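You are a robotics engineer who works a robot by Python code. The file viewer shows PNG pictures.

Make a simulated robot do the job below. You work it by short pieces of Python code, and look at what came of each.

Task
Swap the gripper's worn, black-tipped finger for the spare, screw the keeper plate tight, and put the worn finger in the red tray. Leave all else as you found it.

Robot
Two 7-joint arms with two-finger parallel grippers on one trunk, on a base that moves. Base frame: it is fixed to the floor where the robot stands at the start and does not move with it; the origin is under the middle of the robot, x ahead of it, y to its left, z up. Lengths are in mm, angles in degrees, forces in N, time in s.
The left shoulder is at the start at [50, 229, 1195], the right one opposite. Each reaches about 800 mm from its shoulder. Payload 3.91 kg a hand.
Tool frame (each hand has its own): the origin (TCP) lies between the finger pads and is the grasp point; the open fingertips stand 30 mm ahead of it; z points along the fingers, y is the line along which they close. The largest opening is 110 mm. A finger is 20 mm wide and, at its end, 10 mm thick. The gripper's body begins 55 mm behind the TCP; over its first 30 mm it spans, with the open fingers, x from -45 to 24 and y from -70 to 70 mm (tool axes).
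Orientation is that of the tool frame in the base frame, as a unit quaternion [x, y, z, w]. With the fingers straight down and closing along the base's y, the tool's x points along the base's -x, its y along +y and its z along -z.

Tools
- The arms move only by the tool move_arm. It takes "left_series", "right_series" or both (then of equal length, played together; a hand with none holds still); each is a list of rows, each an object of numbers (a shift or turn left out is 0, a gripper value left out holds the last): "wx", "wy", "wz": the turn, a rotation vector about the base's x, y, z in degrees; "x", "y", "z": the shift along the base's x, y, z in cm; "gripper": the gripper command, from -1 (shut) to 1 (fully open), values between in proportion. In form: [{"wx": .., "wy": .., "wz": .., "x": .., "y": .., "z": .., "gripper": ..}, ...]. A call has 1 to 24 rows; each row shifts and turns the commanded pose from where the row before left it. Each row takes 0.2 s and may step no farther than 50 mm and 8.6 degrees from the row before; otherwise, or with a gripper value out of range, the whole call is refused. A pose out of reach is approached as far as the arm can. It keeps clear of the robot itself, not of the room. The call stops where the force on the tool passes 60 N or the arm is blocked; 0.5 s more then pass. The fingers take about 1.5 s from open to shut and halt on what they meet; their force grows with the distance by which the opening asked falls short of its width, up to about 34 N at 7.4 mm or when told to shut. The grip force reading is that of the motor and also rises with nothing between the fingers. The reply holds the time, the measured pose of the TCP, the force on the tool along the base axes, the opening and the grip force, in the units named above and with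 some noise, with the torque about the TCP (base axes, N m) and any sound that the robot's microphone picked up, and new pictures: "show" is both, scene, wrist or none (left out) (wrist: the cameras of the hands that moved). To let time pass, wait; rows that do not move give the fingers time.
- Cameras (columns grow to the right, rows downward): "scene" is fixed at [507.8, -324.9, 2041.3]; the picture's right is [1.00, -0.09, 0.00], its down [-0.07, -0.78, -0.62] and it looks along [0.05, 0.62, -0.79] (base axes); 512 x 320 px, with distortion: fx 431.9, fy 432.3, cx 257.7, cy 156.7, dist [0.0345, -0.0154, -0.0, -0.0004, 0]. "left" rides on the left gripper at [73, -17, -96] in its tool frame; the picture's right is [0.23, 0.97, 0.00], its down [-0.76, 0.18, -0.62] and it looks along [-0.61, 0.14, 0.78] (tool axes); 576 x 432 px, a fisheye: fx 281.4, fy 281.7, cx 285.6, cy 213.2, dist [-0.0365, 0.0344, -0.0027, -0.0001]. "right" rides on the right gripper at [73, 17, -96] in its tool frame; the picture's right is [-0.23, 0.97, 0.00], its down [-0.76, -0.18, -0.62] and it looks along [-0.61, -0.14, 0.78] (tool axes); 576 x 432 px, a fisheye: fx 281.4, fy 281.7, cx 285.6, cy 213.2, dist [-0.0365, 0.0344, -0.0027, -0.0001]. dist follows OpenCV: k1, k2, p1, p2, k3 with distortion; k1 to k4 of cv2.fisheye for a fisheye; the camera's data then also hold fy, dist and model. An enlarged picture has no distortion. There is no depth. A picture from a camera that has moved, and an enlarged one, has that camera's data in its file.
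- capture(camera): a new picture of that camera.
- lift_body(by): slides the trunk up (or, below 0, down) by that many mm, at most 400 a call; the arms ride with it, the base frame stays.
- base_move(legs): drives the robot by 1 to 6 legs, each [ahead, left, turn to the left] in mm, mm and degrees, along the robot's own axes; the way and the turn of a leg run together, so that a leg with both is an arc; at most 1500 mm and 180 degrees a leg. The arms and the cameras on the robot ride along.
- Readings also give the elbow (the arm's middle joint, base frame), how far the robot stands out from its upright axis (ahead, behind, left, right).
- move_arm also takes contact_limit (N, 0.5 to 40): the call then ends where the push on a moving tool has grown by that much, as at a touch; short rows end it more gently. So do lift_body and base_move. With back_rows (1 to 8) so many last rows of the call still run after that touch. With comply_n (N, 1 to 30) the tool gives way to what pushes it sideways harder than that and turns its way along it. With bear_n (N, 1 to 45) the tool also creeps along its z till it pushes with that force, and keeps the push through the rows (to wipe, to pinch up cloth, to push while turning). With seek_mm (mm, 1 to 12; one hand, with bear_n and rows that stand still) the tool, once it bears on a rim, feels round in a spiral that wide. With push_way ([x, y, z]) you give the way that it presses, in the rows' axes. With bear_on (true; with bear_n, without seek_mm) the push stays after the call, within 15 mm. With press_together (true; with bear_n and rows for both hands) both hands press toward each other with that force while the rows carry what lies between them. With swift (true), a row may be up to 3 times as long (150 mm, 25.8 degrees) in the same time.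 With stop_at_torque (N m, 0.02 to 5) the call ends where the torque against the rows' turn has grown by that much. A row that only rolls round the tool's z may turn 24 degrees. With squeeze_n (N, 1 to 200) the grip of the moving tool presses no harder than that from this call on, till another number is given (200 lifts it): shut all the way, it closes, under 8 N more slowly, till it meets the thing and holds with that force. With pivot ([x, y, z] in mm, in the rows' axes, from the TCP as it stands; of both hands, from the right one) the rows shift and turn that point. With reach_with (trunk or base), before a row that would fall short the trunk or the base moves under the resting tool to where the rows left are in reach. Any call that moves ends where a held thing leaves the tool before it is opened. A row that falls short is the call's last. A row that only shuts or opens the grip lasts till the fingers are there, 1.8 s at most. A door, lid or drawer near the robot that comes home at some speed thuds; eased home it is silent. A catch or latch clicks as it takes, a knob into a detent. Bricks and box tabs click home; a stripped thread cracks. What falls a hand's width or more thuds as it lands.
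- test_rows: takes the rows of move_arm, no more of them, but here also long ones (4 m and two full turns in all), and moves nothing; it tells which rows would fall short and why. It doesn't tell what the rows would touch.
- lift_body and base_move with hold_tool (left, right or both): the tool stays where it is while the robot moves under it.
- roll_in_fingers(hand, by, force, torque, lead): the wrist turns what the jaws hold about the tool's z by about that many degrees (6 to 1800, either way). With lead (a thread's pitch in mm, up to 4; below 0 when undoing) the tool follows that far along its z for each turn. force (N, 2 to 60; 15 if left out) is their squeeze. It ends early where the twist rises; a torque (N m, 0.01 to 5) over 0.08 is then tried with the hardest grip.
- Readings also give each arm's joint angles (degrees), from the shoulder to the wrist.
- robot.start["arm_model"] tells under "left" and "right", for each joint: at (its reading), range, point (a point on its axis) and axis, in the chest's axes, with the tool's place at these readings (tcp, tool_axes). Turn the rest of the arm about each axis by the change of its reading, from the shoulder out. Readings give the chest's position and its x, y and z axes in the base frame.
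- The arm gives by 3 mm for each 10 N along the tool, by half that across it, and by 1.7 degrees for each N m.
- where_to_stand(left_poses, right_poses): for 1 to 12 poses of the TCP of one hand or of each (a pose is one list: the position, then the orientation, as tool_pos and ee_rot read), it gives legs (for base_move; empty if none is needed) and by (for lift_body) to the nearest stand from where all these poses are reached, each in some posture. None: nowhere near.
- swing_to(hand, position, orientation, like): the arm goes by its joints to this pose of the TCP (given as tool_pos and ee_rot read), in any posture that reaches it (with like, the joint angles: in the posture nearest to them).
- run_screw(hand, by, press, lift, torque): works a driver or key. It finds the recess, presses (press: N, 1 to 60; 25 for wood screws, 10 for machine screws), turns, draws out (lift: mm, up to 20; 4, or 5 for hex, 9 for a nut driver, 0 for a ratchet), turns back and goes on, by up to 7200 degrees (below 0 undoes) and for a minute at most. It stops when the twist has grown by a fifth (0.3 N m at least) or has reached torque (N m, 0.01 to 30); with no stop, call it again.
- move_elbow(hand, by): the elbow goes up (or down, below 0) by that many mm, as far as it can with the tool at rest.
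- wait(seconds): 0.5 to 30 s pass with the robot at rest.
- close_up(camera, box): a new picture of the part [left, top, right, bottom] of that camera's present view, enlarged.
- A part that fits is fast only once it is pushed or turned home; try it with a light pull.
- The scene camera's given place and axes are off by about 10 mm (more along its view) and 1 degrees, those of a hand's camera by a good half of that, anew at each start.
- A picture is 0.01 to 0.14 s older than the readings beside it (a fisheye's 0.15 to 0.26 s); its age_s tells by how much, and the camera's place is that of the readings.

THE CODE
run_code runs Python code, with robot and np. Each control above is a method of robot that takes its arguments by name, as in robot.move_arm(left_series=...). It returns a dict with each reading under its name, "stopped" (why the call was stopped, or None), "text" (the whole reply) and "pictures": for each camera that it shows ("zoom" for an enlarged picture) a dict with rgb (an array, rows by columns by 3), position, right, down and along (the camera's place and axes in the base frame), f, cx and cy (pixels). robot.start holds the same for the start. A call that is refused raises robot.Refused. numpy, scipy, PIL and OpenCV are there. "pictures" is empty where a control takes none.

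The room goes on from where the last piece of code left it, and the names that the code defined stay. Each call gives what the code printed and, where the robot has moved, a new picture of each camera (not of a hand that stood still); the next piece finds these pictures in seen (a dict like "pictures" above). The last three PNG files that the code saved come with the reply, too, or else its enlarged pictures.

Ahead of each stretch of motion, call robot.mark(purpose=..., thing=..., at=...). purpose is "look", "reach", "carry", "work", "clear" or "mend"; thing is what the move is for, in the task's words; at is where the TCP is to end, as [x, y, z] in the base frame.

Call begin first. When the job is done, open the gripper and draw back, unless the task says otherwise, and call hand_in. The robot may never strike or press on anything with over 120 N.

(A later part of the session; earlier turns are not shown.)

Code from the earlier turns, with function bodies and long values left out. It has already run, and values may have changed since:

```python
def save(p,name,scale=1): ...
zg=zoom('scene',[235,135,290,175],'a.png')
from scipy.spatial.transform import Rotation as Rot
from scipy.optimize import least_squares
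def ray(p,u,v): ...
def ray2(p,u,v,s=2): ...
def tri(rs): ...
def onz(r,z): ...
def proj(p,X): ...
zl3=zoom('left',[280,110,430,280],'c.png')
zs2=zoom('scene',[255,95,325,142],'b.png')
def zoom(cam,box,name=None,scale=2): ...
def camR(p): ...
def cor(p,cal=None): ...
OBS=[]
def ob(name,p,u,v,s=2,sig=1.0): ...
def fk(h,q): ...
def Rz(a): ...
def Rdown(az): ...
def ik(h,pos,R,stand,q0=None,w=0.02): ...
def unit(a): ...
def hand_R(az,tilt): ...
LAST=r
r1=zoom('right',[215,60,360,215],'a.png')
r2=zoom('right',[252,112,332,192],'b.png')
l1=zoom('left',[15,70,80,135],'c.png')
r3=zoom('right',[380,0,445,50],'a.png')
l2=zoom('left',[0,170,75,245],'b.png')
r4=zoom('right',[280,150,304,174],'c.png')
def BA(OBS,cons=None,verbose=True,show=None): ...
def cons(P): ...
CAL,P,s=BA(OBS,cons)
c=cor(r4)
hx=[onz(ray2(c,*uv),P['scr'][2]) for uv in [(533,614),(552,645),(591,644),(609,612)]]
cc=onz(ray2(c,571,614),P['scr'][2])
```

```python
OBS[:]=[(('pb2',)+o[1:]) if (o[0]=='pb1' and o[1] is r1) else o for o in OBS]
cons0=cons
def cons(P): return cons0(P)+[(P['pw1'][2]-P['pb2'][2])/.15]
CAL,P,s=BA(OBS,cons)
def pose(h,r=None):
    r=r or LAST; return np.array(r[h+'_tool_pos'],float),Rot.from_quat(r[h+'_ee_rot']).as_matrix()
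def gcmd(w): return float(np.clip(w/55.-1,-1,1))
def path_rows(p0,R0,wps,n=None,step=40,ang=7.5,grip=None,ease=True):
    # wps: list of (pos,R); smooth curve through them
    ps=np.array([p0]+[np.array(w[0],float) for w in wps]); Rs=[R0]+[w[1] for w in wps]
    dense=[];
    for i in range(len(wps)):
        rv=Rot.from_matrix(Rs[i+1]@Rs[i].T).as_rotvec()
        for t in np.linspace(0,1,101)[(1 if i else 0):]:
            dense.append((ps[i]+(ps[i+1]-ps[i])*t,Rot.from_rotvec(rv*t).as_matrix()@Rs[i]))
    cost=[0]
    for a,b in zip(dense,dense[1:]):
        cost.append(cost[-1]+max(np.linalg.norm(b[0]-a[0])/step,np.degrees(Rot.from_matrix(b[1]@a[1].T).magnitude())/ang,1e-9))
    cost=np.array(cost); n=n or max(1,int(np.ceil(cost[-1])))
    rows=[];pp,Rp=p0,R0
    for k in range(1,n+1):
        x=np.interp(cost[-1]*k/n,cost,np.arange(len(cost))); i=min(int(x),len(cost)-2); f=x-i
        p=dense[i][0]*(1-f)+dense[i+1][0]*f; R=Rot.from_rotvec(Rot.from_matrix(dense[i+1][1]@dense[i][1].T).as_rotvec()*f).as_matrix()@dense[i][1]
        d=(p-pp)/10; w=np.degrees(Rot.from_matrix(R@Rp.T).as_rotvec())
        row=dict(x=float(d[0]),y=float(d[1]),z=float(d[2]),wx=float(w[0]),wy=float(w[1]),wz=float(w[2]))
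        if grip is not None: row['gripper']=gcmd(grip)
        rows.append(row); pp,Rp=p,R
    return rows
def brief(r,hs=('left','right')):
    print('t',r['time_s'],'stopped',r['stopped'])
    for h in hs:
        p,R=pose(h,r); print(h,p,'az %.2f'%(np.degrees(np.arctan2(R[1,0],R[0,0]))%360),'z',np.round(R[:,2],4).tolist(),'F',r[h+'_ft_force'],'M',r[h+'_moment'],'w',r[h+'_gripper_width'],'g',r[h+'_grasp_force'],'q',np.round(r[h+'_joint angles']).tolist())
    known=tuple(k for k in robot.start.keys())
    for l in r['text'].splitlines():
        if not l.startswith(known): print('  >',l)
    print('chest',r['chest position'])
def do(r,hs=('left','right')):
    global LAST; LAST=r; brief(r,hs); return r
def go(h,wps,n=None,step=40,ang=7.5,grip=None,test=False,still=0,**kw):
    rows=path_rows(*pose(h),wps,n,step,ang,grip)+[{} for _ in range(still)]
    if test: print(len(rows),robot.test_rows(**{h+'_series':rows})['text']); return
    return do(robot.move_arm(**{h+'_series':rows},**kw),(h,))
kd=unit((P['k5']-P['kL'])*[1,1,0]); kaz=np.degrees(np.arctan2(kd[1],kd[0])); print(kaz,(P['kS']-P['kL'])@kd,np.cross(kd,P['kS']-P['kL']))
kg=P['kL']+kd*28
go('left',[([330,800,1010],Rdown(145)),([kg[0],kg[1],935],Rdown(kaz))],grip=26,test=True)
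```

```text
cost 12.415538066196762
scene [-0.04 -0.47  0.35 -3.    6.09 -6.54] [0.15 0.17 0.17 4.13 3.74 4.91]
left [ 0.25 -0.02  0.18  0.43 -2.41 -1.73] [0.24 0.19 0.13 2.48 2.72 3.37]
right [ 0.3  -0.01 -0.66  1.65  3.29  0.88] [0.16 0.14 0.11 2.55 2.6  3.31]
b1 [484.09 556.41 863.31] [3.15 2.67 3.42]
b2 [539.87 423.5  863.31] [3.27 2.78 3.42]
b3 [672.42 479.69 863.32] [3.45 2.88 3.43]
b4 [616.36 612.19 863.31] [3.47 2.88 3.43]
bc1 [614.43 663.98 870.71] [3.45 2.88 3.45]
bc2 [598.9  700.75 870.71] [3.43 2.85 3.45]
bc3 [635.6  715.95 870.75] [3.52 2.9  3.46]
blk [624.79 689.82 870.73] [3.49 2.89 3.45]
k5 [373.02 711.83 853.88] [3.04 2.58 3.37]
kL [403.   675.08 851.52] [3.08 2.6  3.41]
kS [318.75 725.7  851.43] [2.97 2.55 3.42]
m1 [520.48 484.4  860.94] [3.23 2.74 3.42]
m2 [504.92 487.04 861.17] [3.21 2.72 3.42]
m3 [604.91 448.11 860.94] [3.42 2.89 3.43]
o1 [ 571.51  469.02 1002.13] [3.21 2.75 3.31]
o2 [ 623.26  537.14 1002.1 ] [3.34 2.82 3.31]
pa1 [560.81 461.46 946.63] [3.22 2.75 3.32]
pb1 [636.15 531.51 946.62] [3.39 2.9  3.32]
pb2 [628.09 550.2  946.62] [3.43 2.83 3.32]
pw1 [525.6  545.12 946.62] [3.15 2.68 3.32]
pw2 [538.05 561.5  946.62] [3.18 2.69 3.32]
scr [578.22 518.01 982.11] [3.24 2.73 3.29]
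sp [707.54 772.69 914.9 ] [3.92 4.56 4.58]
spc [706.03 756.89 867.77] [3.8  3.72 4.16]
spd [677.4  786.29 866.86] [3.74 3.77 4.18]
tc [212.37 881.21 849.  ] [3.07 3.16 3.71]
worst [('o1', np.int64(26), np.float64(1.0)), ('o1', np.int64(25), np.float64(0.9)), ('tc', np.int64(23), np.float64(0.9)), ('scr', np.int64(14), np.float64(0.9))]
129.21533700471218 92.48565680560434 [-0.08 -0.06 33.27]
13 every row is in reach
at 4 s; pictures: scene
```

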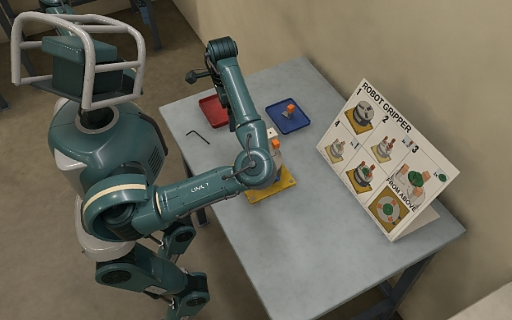

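```python
robot.mark(purpose='reach',thing='hex key',at=[float(kg[0]),float(kg[1]),880])
r=go('left',[([335,810,1030],Rdown(145)),([kg[0],kg[1],925],Rdown(kaz))],grip=26)
```

```text
t 7.3 stopped None
left [385.1 695.2 923.3] az 128.92 z [0.0027, 0.0009, -1.0] F [0.8, 0.6, -0.4] M [0.0, -0.02, -0.02] w 26.0 g 0.1 q [34.0, 61.0, -49.0, 138.0, 66.0, -100.0, 2.0]
  > left joints allow a turn about the tool's z of: [180.0, -170.0]
chest [145.0, 406.2, 1196.5]
at 7 s; pictures: scene, left
```

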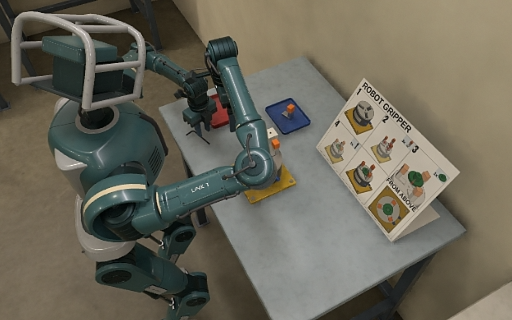

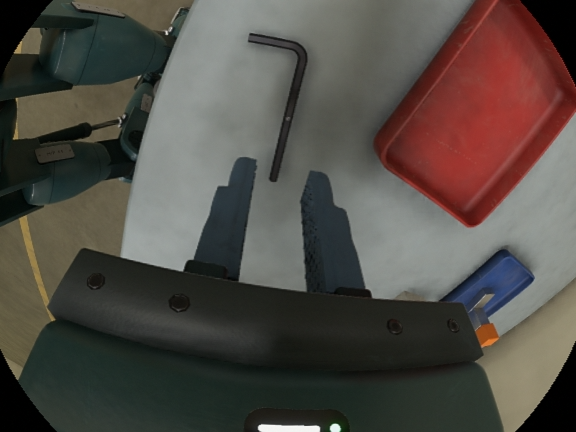

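```python
l3=zoom('left',[190,20,380,210],'a.png')
l4=zoom('left',[450,270,530,350],'b.png')
r5=zoom('right',[370,0,490,100],'c.png')
```

```text
at 7 s; pictures: a.png, b.png, c.png
```

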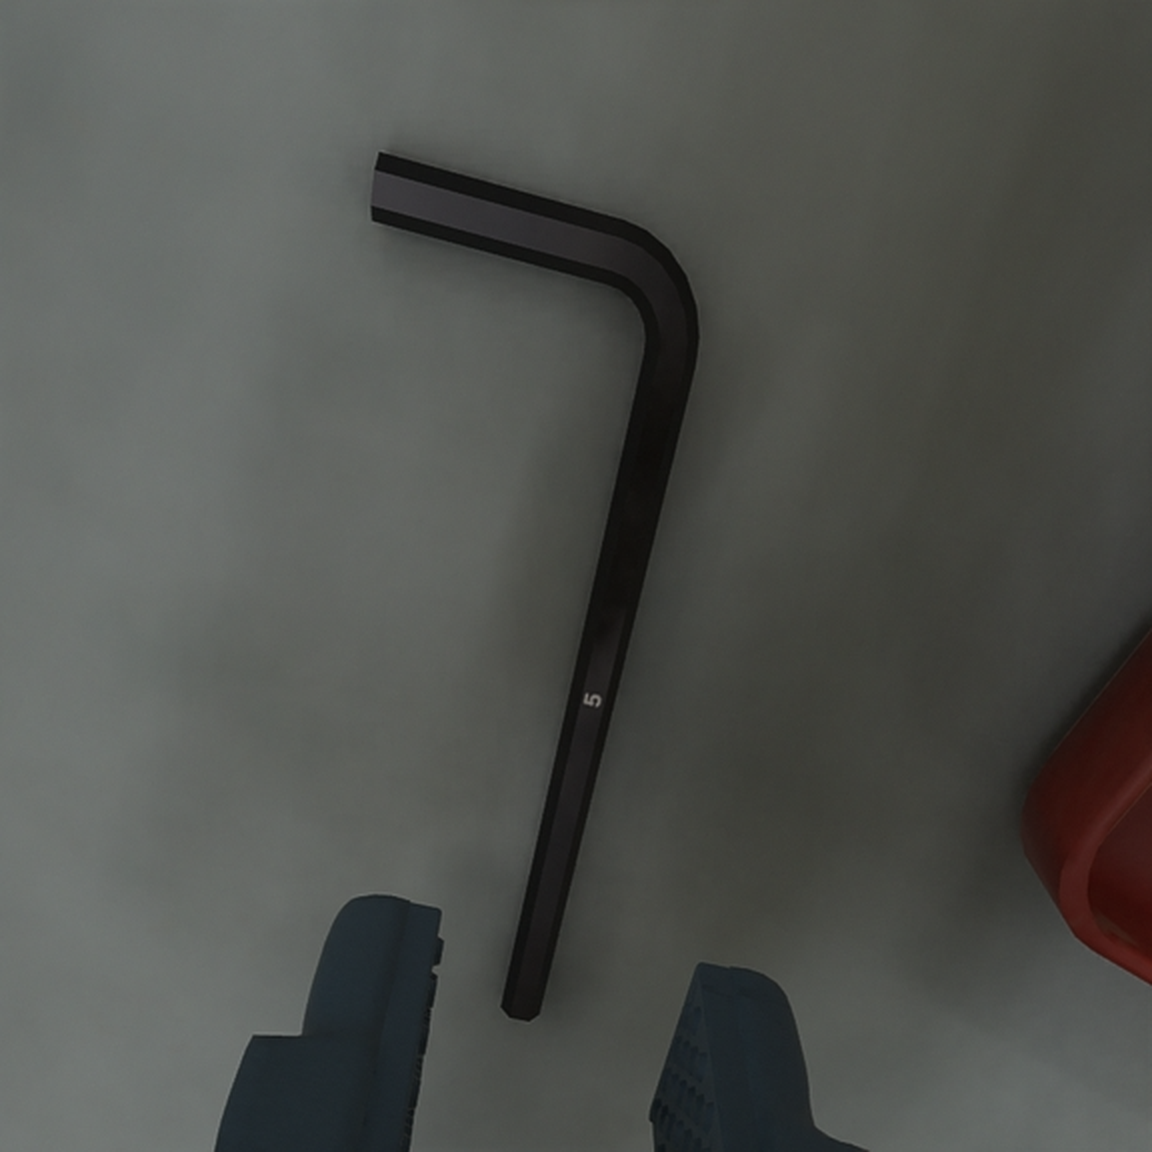

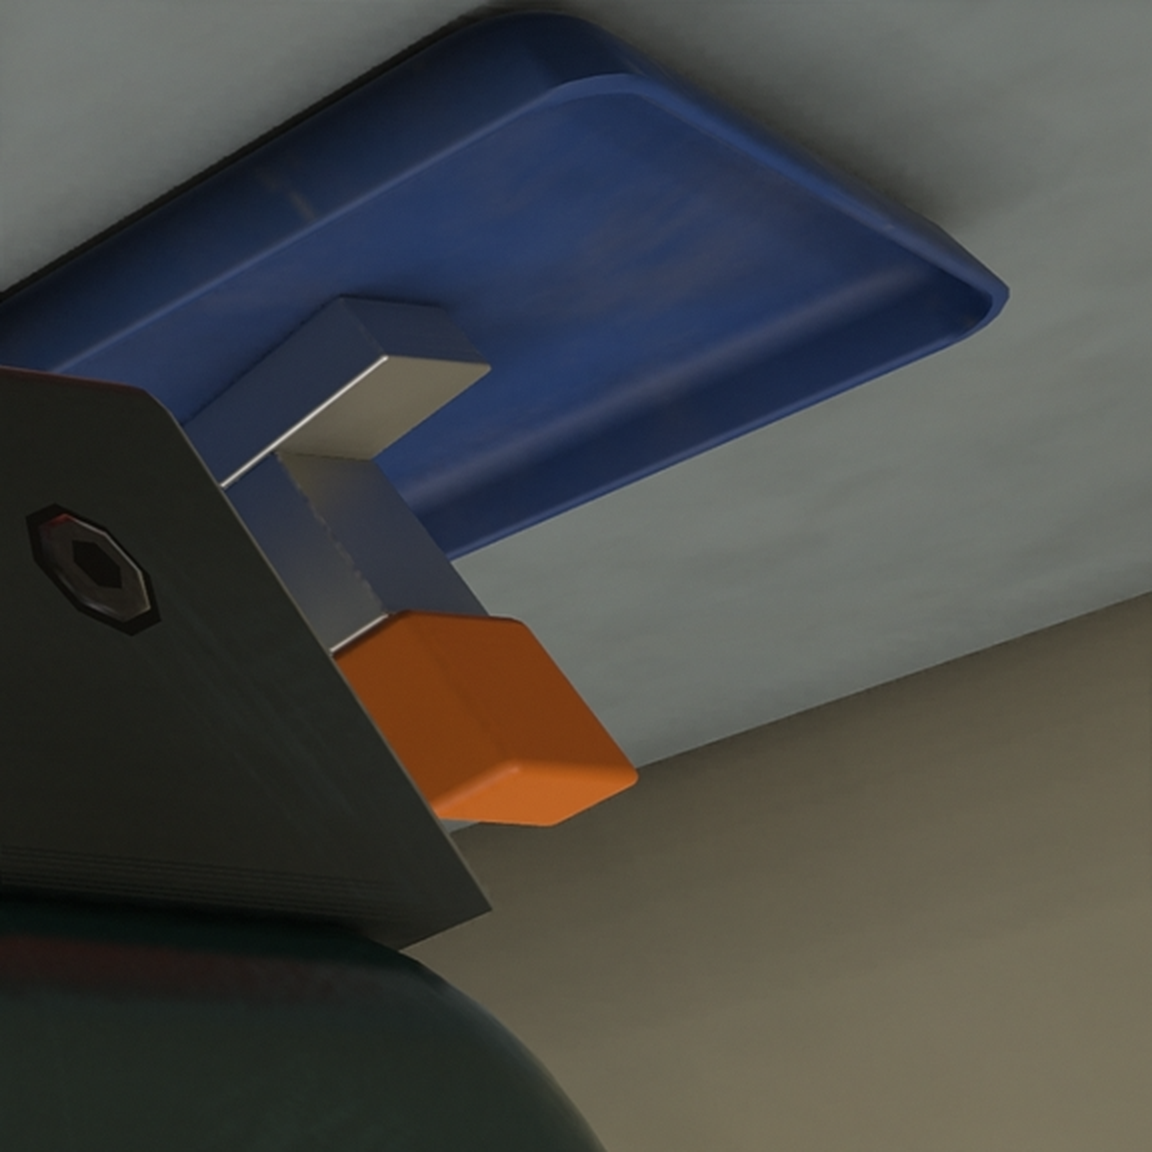

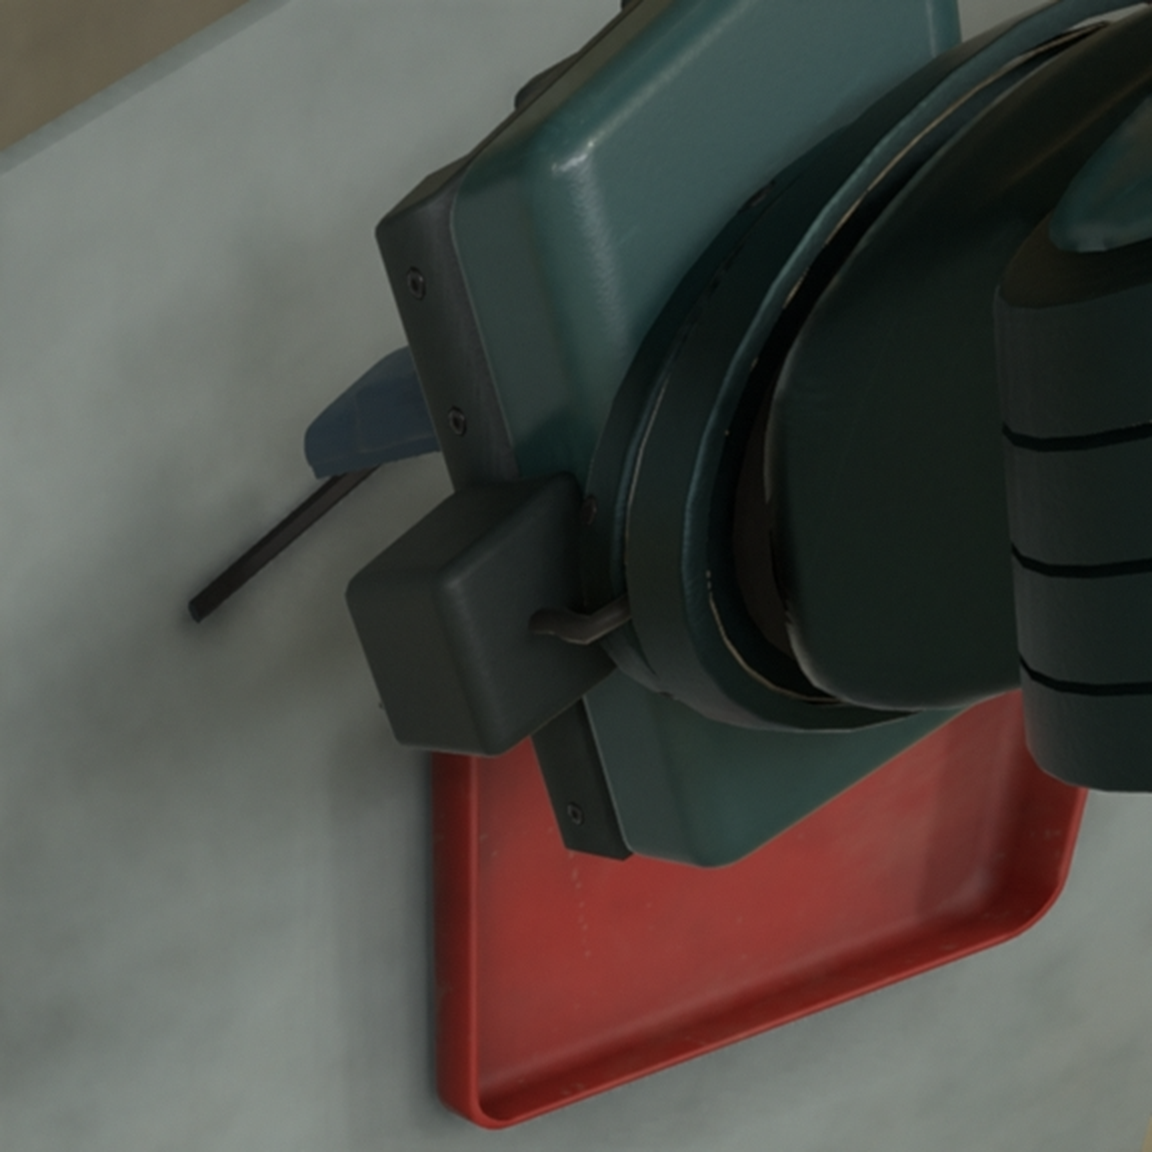

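```python
for i in range(3):
    r=robot.capture(camera='left'); p=r['pictures']['left']; print([k for k in r.keys()],p['position'],p['along'].tolist())
def mount(h):
    s=-1 if h=='left' else 1; a=np.radians(13.11)*s; t=np.radians(38.55)
    e=np.array([np.cos(a),np.sin(a),0]); al=-e*np.sin(t)+np.array([0,0,np.cos(t)]); ri=np.array([-np.sin(a),np.cos(a),0])
    return 75*e+[0,0,-95.7],np.stack([ri,np.cross(al,ri),al],1)
def intool(p):
    t,R=mount(p['cam']); q=dict(p); q['position']=t; q['right'],q['down'],q['along']=R.T; return q
def toolof(p):
    t,R=mount(p['cam']); Rt=camR(p)@R.T; return p['position']-Rt@t,Rt
print(toolof(l3)[0],pose('left')[0])
for p,uv in [(l3,(441,909)),(l3,(700,963)),(l3,(650,1115)),(zl3,(697,549)),(zl3,(609,712))]:
    print(onz(ray2(cor(intool(p)),*uv),30))
f1=zoom('left',[215,140,345,230],'a.png')
f2=zoom('right',[130,160,215,240],'b.png')
f3=zoom('right',[360,115,445,200],'c.png')
```

```text
['stopped', 'text', 'taken', 'pictures'] [ 326.9  741.1 1019.2] [0.4939, -0.3814, -0.7814]
['stopped', 'text', 'taken', 'pictures'] [ 326.9  741.1 1019.2] [0.4939, -0.3814, -0.7814]
['stopped', 'text', 'taken', 'pictures'] [ 326.9  741.1 1019.2] [0.4939, -0.3814, -0.7814]
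[386.34 695.2  923.58] [385.1 695.2 923.3]
[  9.57 -16.58  30.  ]
[ 9.45 11.43 30.  ]
[-11.17  11.36  30.  ]
[ 9.36 53.82 30.  ]
[-9.89 53.81 30.  ]
at 7 s; pictures: a.png, b.png, c.png
```

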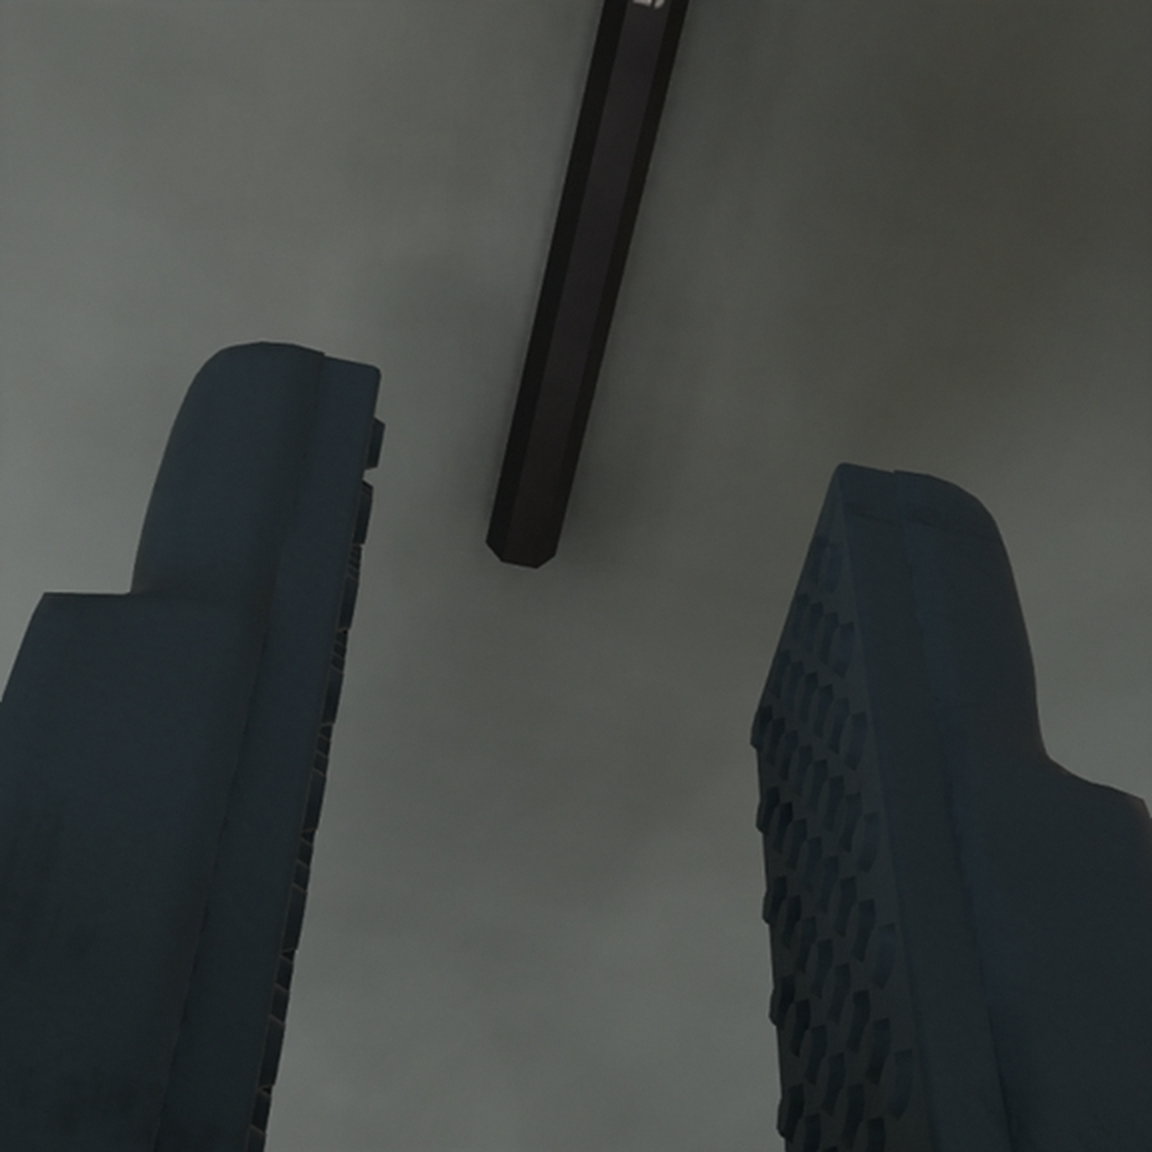

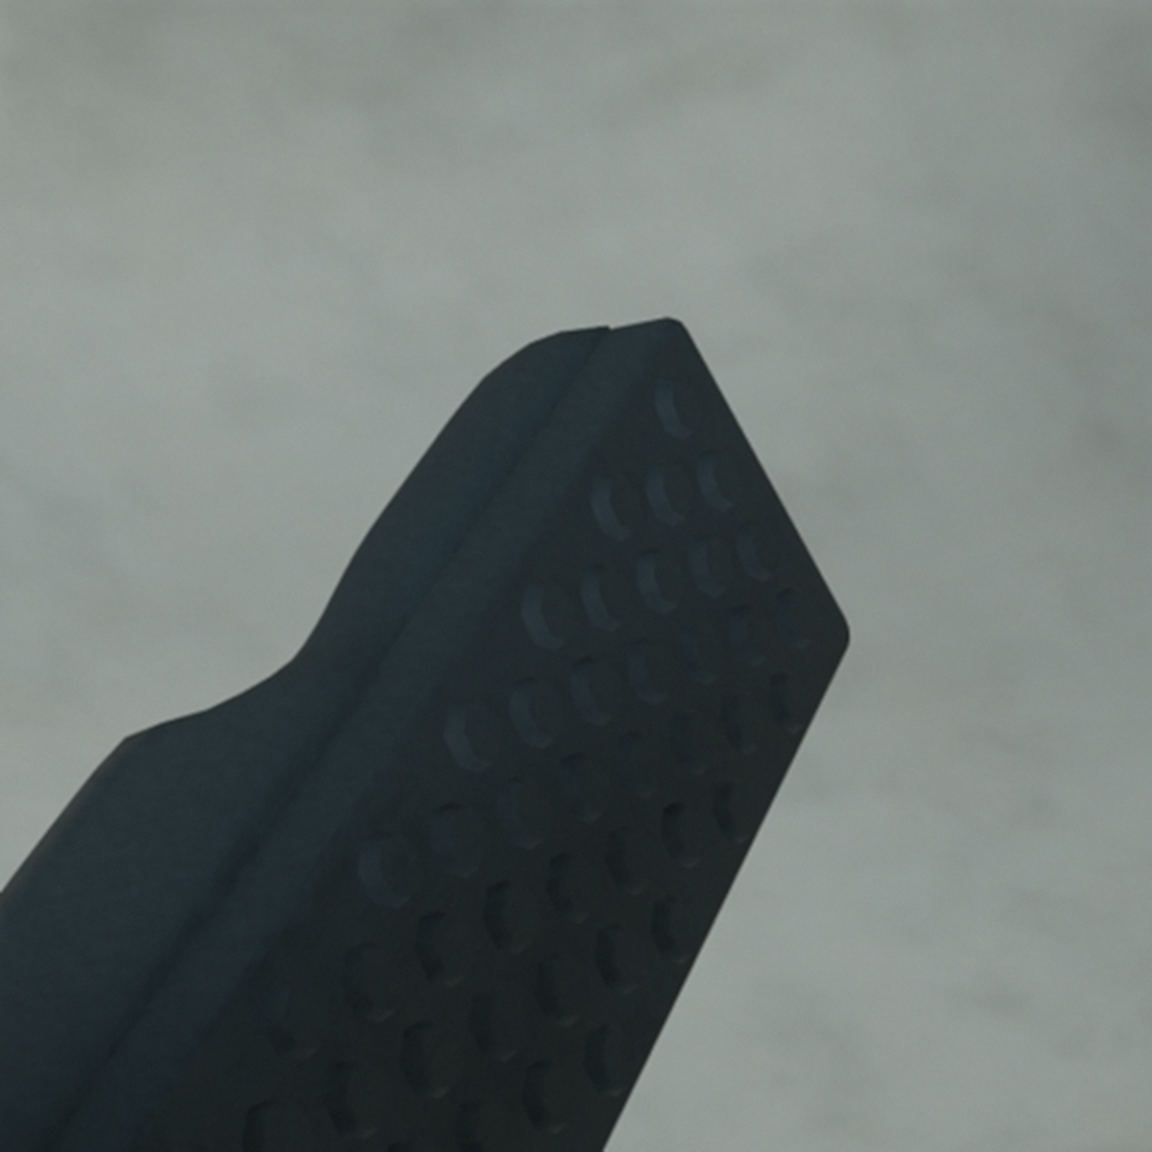

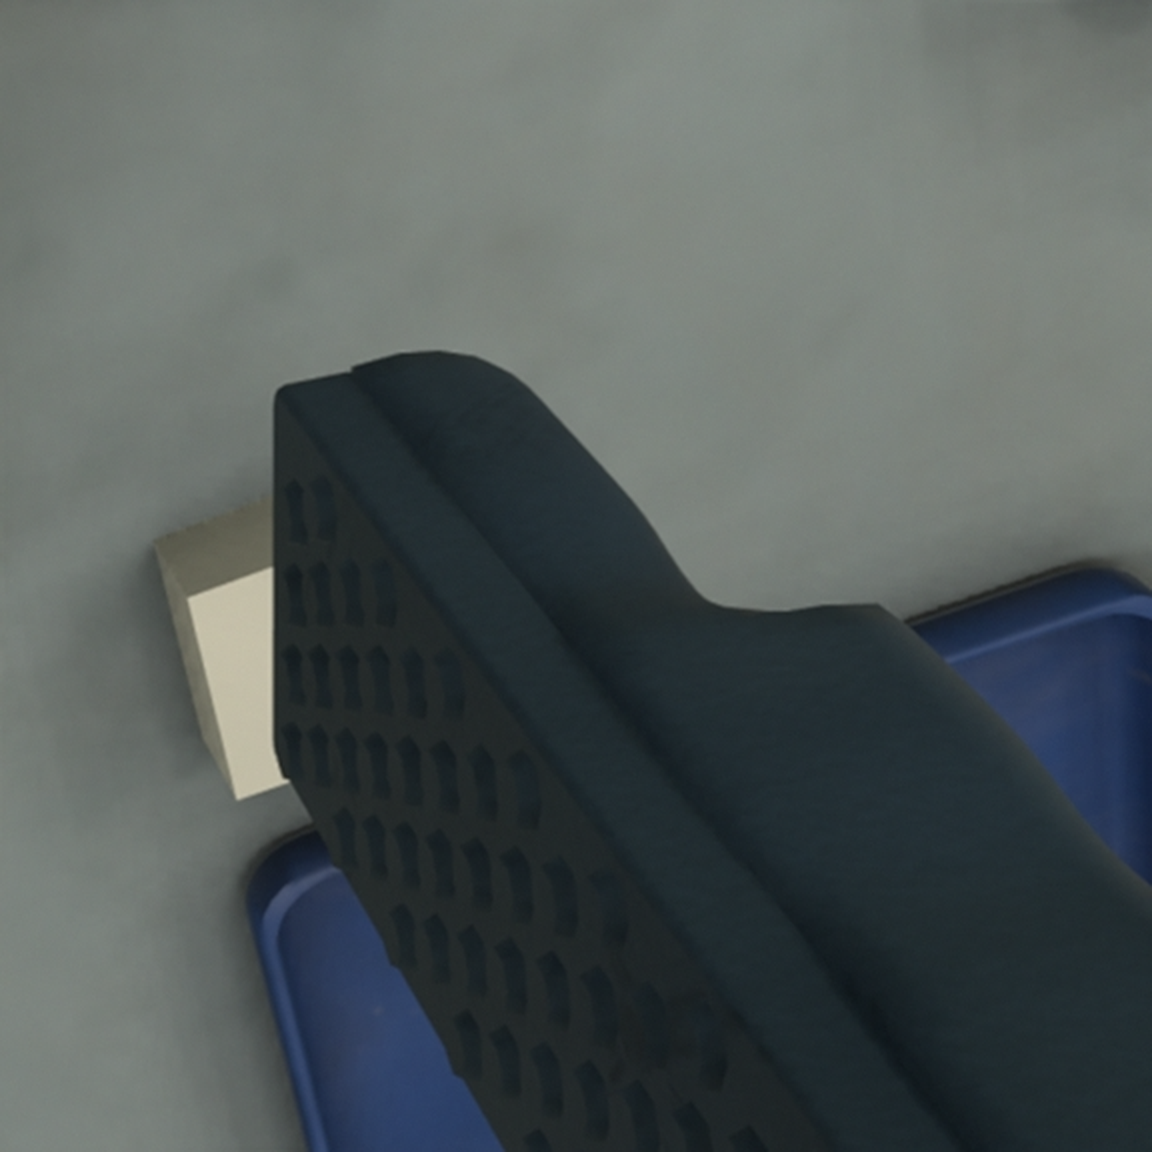

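```python
t1=intool(f1);t2=intool(f2);t3=intool(f3);t4=intool(zl3)
TP={'TLa':(10,-13,30),'TLb':(10,13,30),'TLc':(-10,13,30),'TLd':(10,55,30),'TLe':(-10,55,30),'TRa':(10,-55,30),'TRb':(-10,-55,30),'TRc':(10,55,30),'TRd':(-10,55,30)}
ob('TLa',t1,383,366,sig=1.5);ob('TLb',t1,839,461,sig=1.5);ob('TLc',t1,755,722,sig=4);ob('TLd',t4,695,545,sig=1.5);ob('TLe',t4,608,713,sig=1.5)
ob('TRa',t2,679,315,sig=2);ob('TRb',t2,853,635,sig=2);ob('TRc',t3,275,387,sig=2);ob('TRd',t3,274,753,sig=4)
ob('k5',l3,593,700);ob('kS',l3,376,187,sig=2);ob('kL',f1,521,548,sig=1.5)
ob('spd',l4,385,356);ob('sp',l4,534,794,sig=3);ob('spe',l4,491,367);ob('spe',zs2,444,211);ob('bc1',f3,189,598,sig=1.5);ob('bc4',f3,237,799,sig=1.5);ob('bc4',zs2,349,539)
def cons(P):
    r=cons0(P)+[(P['pw1'][2]-P['pb2'][2])/.15,(P['spd'][2]-P['spc'][2])/.2,(P['spd'][2]-P['spe'][2])/.2,(P['k5'][2]-P['kL'][2]-2.5)/.2]
    for k,v in TP.items(): r+=list((P[k]-np.array(v)-[0,np.sign(v[1])*.7,0])/.15)
    return r
CAL,P,s=BA(OBS,cons,show=['k5','kL','kS','scr','blk','sp','spc','spd','spe','pw1','pw2']+list(TP))
kd=unit((P['k5']-P['kL'])*[1,1,0]); kaz=np.degrees(np.arctan2(kd[1],kd[0])); print(kaz,(P['kS']-P['kL'])@kd,np.cross(kd,P['kS']-P['kL']))
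kg=P['kL']+kd*28; print(kg)
```

```text
cost 84.63207354669045
scene [-0.09 -0.44  0.31 -4.58  3.73 -4.56] [0.14 0.14 0.13 2.95 2.84 3.23]
left [ 0.3  -0.2   0.14  3.4  -2.33 -1.21] [0.14 0.1  0.09 0.56 0.69 0.68]
right [ 0.28 -0.07 -0.72  3.88  3.15  0.28] [0.13 0.11 0.08 0.61 0.65 0.56]
TLa [ 10.   -13.76  30.  ] [0.13 0.14 0.15]
TLb [ 9.96 13.7  29.98] [0.13 0.13 0.14]
TLc [-9.99 13.7  30.01] [0.15 0.14 0.15]
TLd [ 9.99 55.69 30.  ] [0.14 0.14 0.15]
TLe [-9.94 55.76 30.01] [0.14 0.14 0.15]
TRa [  9.9  -55.69  29.96] [0.13 0.14 0.14]
TRb [ -9.92 -55.75  30.02] [0.14 0.14 0.14]
TRc [ 9.98 55.69 29.99] [0.14 0.14 0.15]
TRd [-9.95 55.71 30.03] [0.14 0.14 0.15]
blk [624.1  690.61 871.31] [1.04 0.89 1.02]
k5 [372.53 712.57 854.14] [0.68 0.62 0.88]
kL [402.49 675.96 851.64] [0.7  0.63 0.88]
kS [318.6  726.51 851.51] [0.68 0.64 0.92]
pw1 [524.98 546.24 947.13] [0.71 0.64 0.98]
pw2 [537.4  562.61 947.13] [0.74 0.65 1.  ]
scr [577.57 519.23 982.59] [0.76 0.66 0.85]
sp [706.07 770.77 917.82] [1.44 1.24 1.29]
spc [705.65 759.46 866.54] [1.25 1.16 1.2 ]
spd [676.75 788.01 866.52] [1.21 0.99 1.18]
spe [690.89 801.11 866.54] [1.27 1.03 1.18]
worst [('sp', np.int64(30), np.float64(1.2)), ('TLe', np.int64(70), np.float64(1.1)), ('o1', np.int64(26), np.float64(1.1)), ('TRd', np.int64(74), np.float64(1.0))]
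129.29560780439724 92.24772631868807 [-0.1  -0.08 32.91]
[384.76 697.63 851.64]
at 7 s; pictures: none, as the robot has not moved
```

```python
def pose(h,r=None):
    r=r or LAST; p=np.array(r[h+'_tool_pos'],float); R=Rot.from_quat(r[h+'_ee_rot']).as_matrix()
    return p,R
def cpose(h):
    p=robot.capture(camera=h)['pictures'][h]; p['cam']=h; return toolof(p)
p0,R0=pose('left'); p0=(p0+toolof(l3)[0])/2
rows=path_rows(p0,R0,[([kg[0],kg[1],883],Rdown(kaz))],n=4,grip=18)+[dict(z=-0.07)]*10
r=do(robot.move_arm(left_series=rows,contact_limit=3),('left',)); print(cpose('left')[0])
```

```text
t 11.0 stopped stopped in row 12 (left hand): the force on the tool changed by as much as was asked; the commanded pose now lies on the row's line, as far along as the tool got
left [384.4 698.  879.9] az 129.43 z [0.0027, 0.001, -1.0] F [-0.1, 0.6, 0.1] M [-0.01, -0.03, -0.01] w 18.0 g 0.1 q [29.0, 61.0, -52.0, 134.0, 59.0, -94.0, -0.0]
  > left joints allow a turn about the tool's z of: [180.0, -190.0]
chest [145.1, 406.2, 1196.5]
[384.22 697.53 880.37]
at 11 s; pictures: scene, left
```

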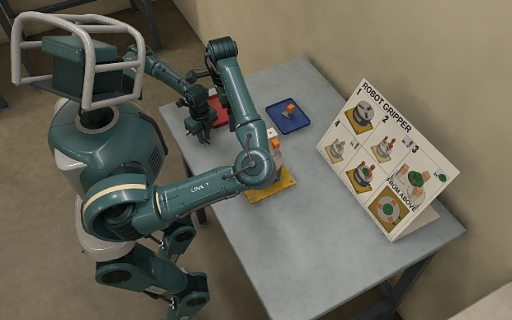

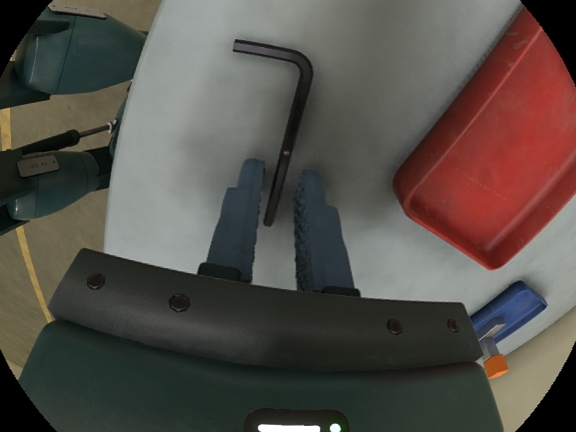

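```python
l5=zoom('left',[185,30,385,235],'a.png')
KEYPOSE=cpose('left')
r=do(robot.move_arm(left_series=[dict(gripper=-1)]),('left',))
l6=zoom('left',[185,30,385,235],'b.png')
```

```text
t 11.5 stopped None
left [384.3 698.  880. ] az 129.43 z [0.0027, 0.001, -1.0] F [0.4, -0.8, 0.2] M [0.0, -0.01, -0.01] w 4.5 g 34.0 q [29.0, 61.0, -52.0, 134.0, 59.0, -94.0, -0.0]
  > left_mean force: [0.12, 0.0, -0.28]
  > right_mean force: [-0.07, 0.22, 0.14]
  > left joints allow a turn about the tool's z of: [180.0, -190.0]
chest [145.1, 406.1, 1196.5]
at 12 s; pictures: scene, left, a.png, b.png
```

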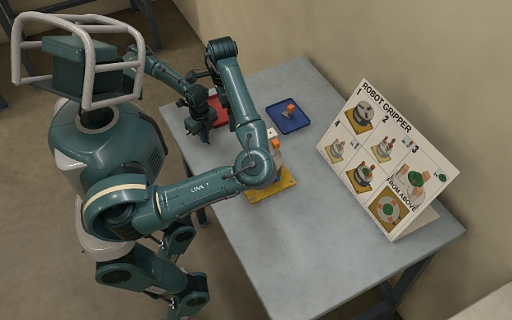

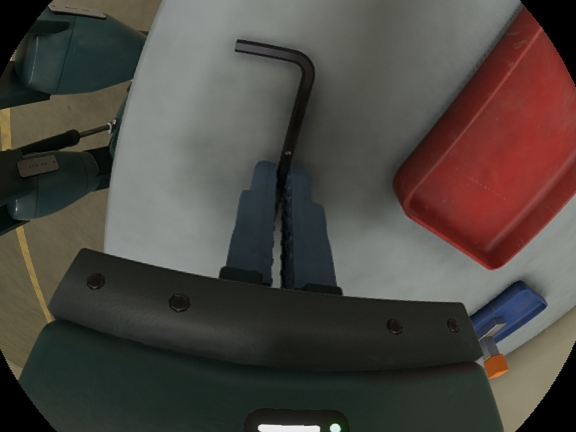

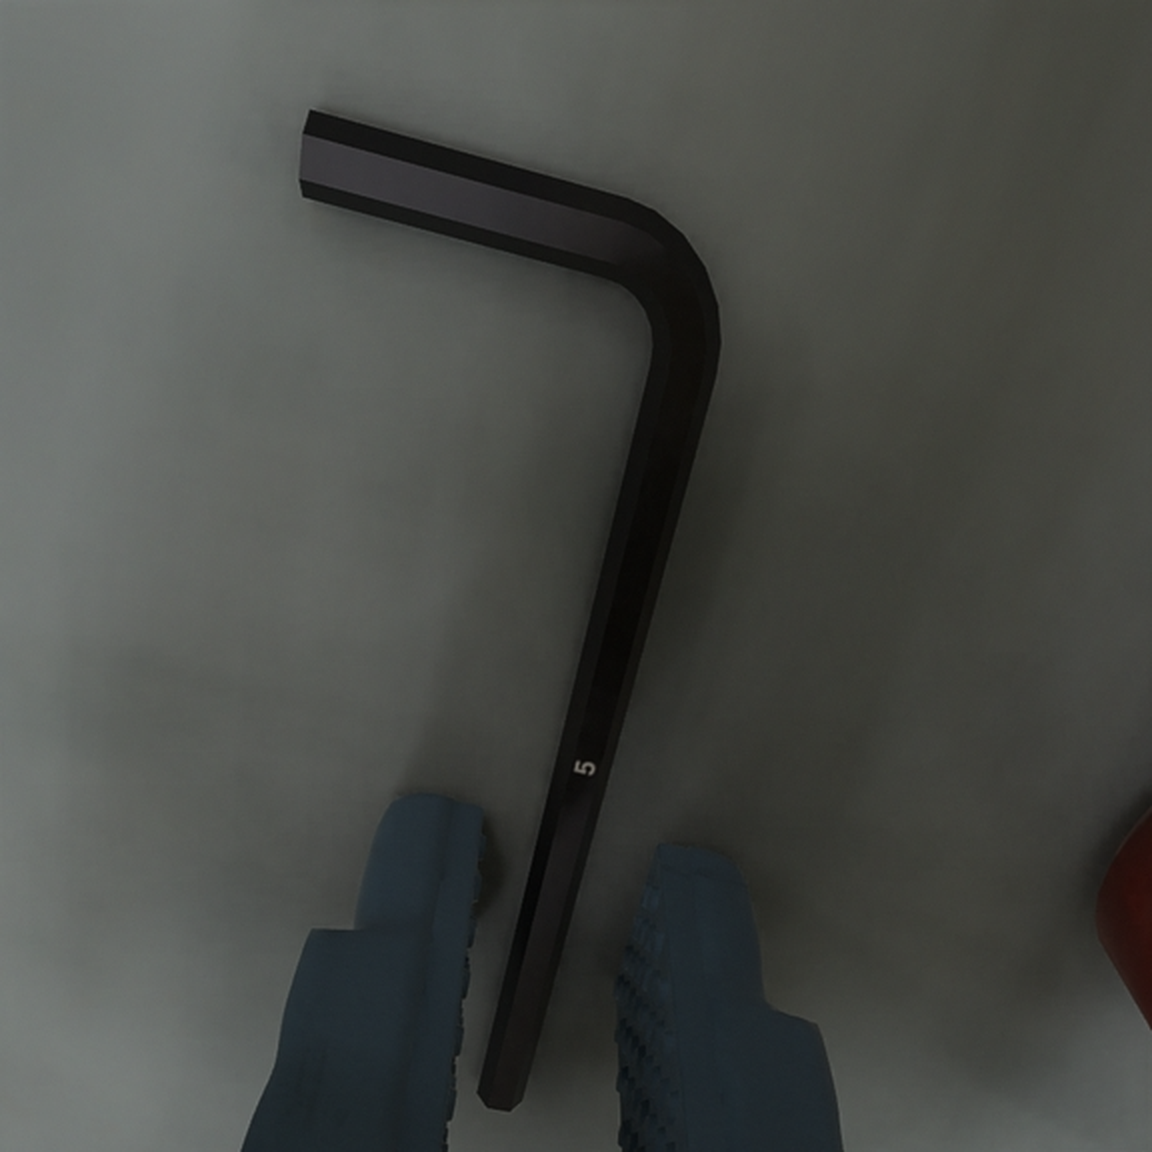

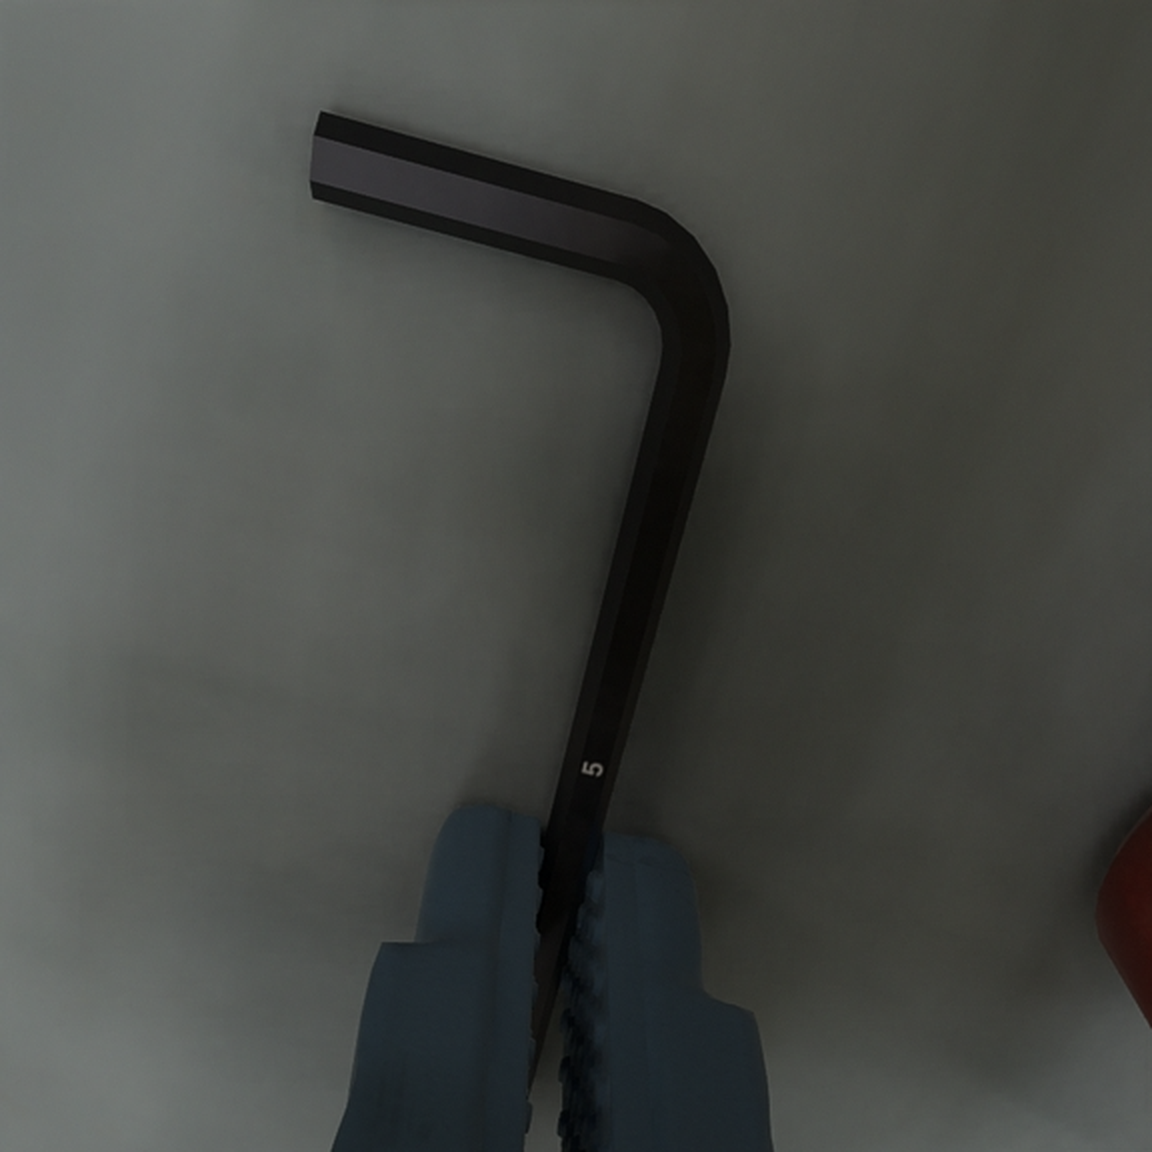

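```python
ob('k5',l5,585,768);ob('kS',l5,306,154,sig=2);ob('kL',l5,500,1097,sig=1.5)
tl=cor(intool(l6)); kS_t=onz(ray2(tl,317,155),27.7); k5_t=onz(ray2(tl,593,769),25.2); print(kS_t,k5_t)
def go2(wl,wr,gl=None,gr=None,test=False,step=40,ang=7.5,**kw):
    n=max(len(path_rows(*pose('left'),wl,step=step,ang=ang)),len(path_rows(*pose('right'),wr,step=step,ang=ang)))
    L=path_rows(*pose('left'),wl,n=n,grip=gl,step=step,ang=ang); R=path_rows(*pose('right'),wr,n=n,grip=gr,step=step,ang=ang)
    if test: print(n,robot.test_rows(left_series=L,right_series=R)['text']); return
    return do(robot.move_arm(left_series=L,right_series=R,**kw))
RL,RR=hand_R(255,45); pL=np.array([500,630,1075.]); pR=pL+RL@[64,0,27.5]
wl=[([386,697,915],Rdown(131)),(pL,RL)]; wr=[(pR-RR[:,2]*55,RR)]
go2(wl,wr,gr=30,test=True)
go2(wl,[(pR,RR)],gr=30,test=True)
```

```text
[ 64.49 -32.99  27.7 ] [19.35 -0.06 25.2 ]
19 every row is in reach
19 every row is in reach
at 12 s; pictures: scene
```

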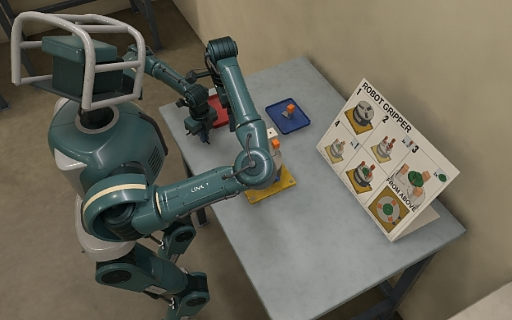

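```python
robot.mark(purpose='carry',thing='hex key',at=pL.tolist())
r=go2(wl,wr,gr=30)
```

```text
t 15.8 stopped None
left [ 500.1  630.8 1076.4] az 254.97 z [-0.1704, -0.6888, -0.7046] F [0.1, -0.5, -0.4] M [-0.01, 0.03, 0.02] w 4.5 g 34.0 q [65.0, 51.0, -54.0, 104.0, 120.0, -90.0, 117.0]
right [ 471.7  529.2 1141.4] az 164.80 z [0.1858, 0.6804, -0.7089] F [0.3, -0.8, 0.3] M [0.01, 0.01, -0.01] w 30.3 g 0.0 q [91.0, 28.0, -73.0, 130.0, -107.0, 69.0, -47.0]
  > left joints allow a turn about the tool's z of: [290.0, -60.0]
  > right joints allow a turn about the tool's z of: [240.0, -130.0]
chest [146.0, 407.2, 1194.7]
at 16 s; pictures: scene, right, left
```

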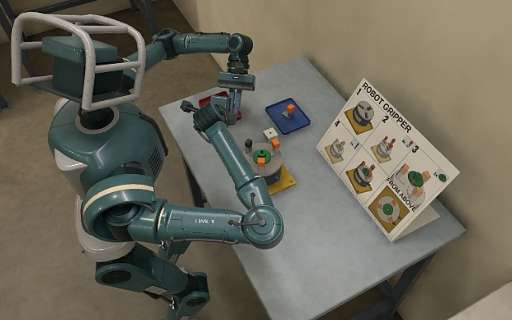

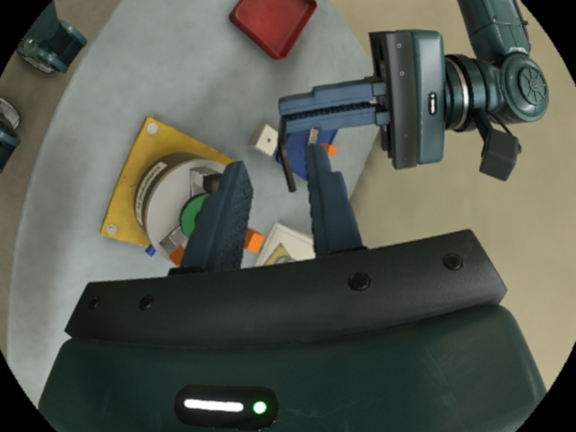

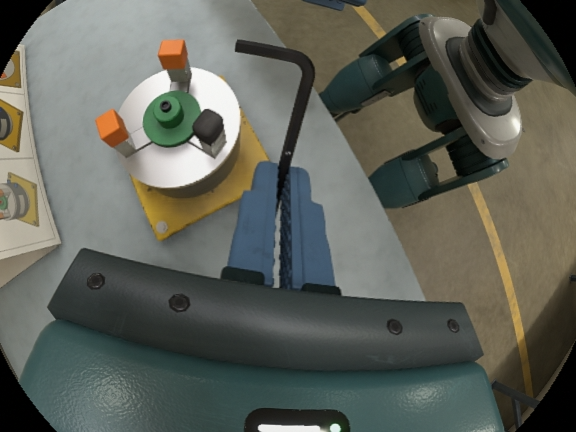

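```python
l7=zoom('left',[185,30,385,235],'a.png')
r6=zoom('right',[245,90,355,200],'b.png')
l8=zoom('left',[95,35,245,240],'c.png')
print(toolof(l7)[0],toolof(r6)[0])
```

```text
[ 500.05  632.11 1076.68] [ 473.8   530.85 1141.72]
at 16 s; pictures: a.png, b.png, c.png
```

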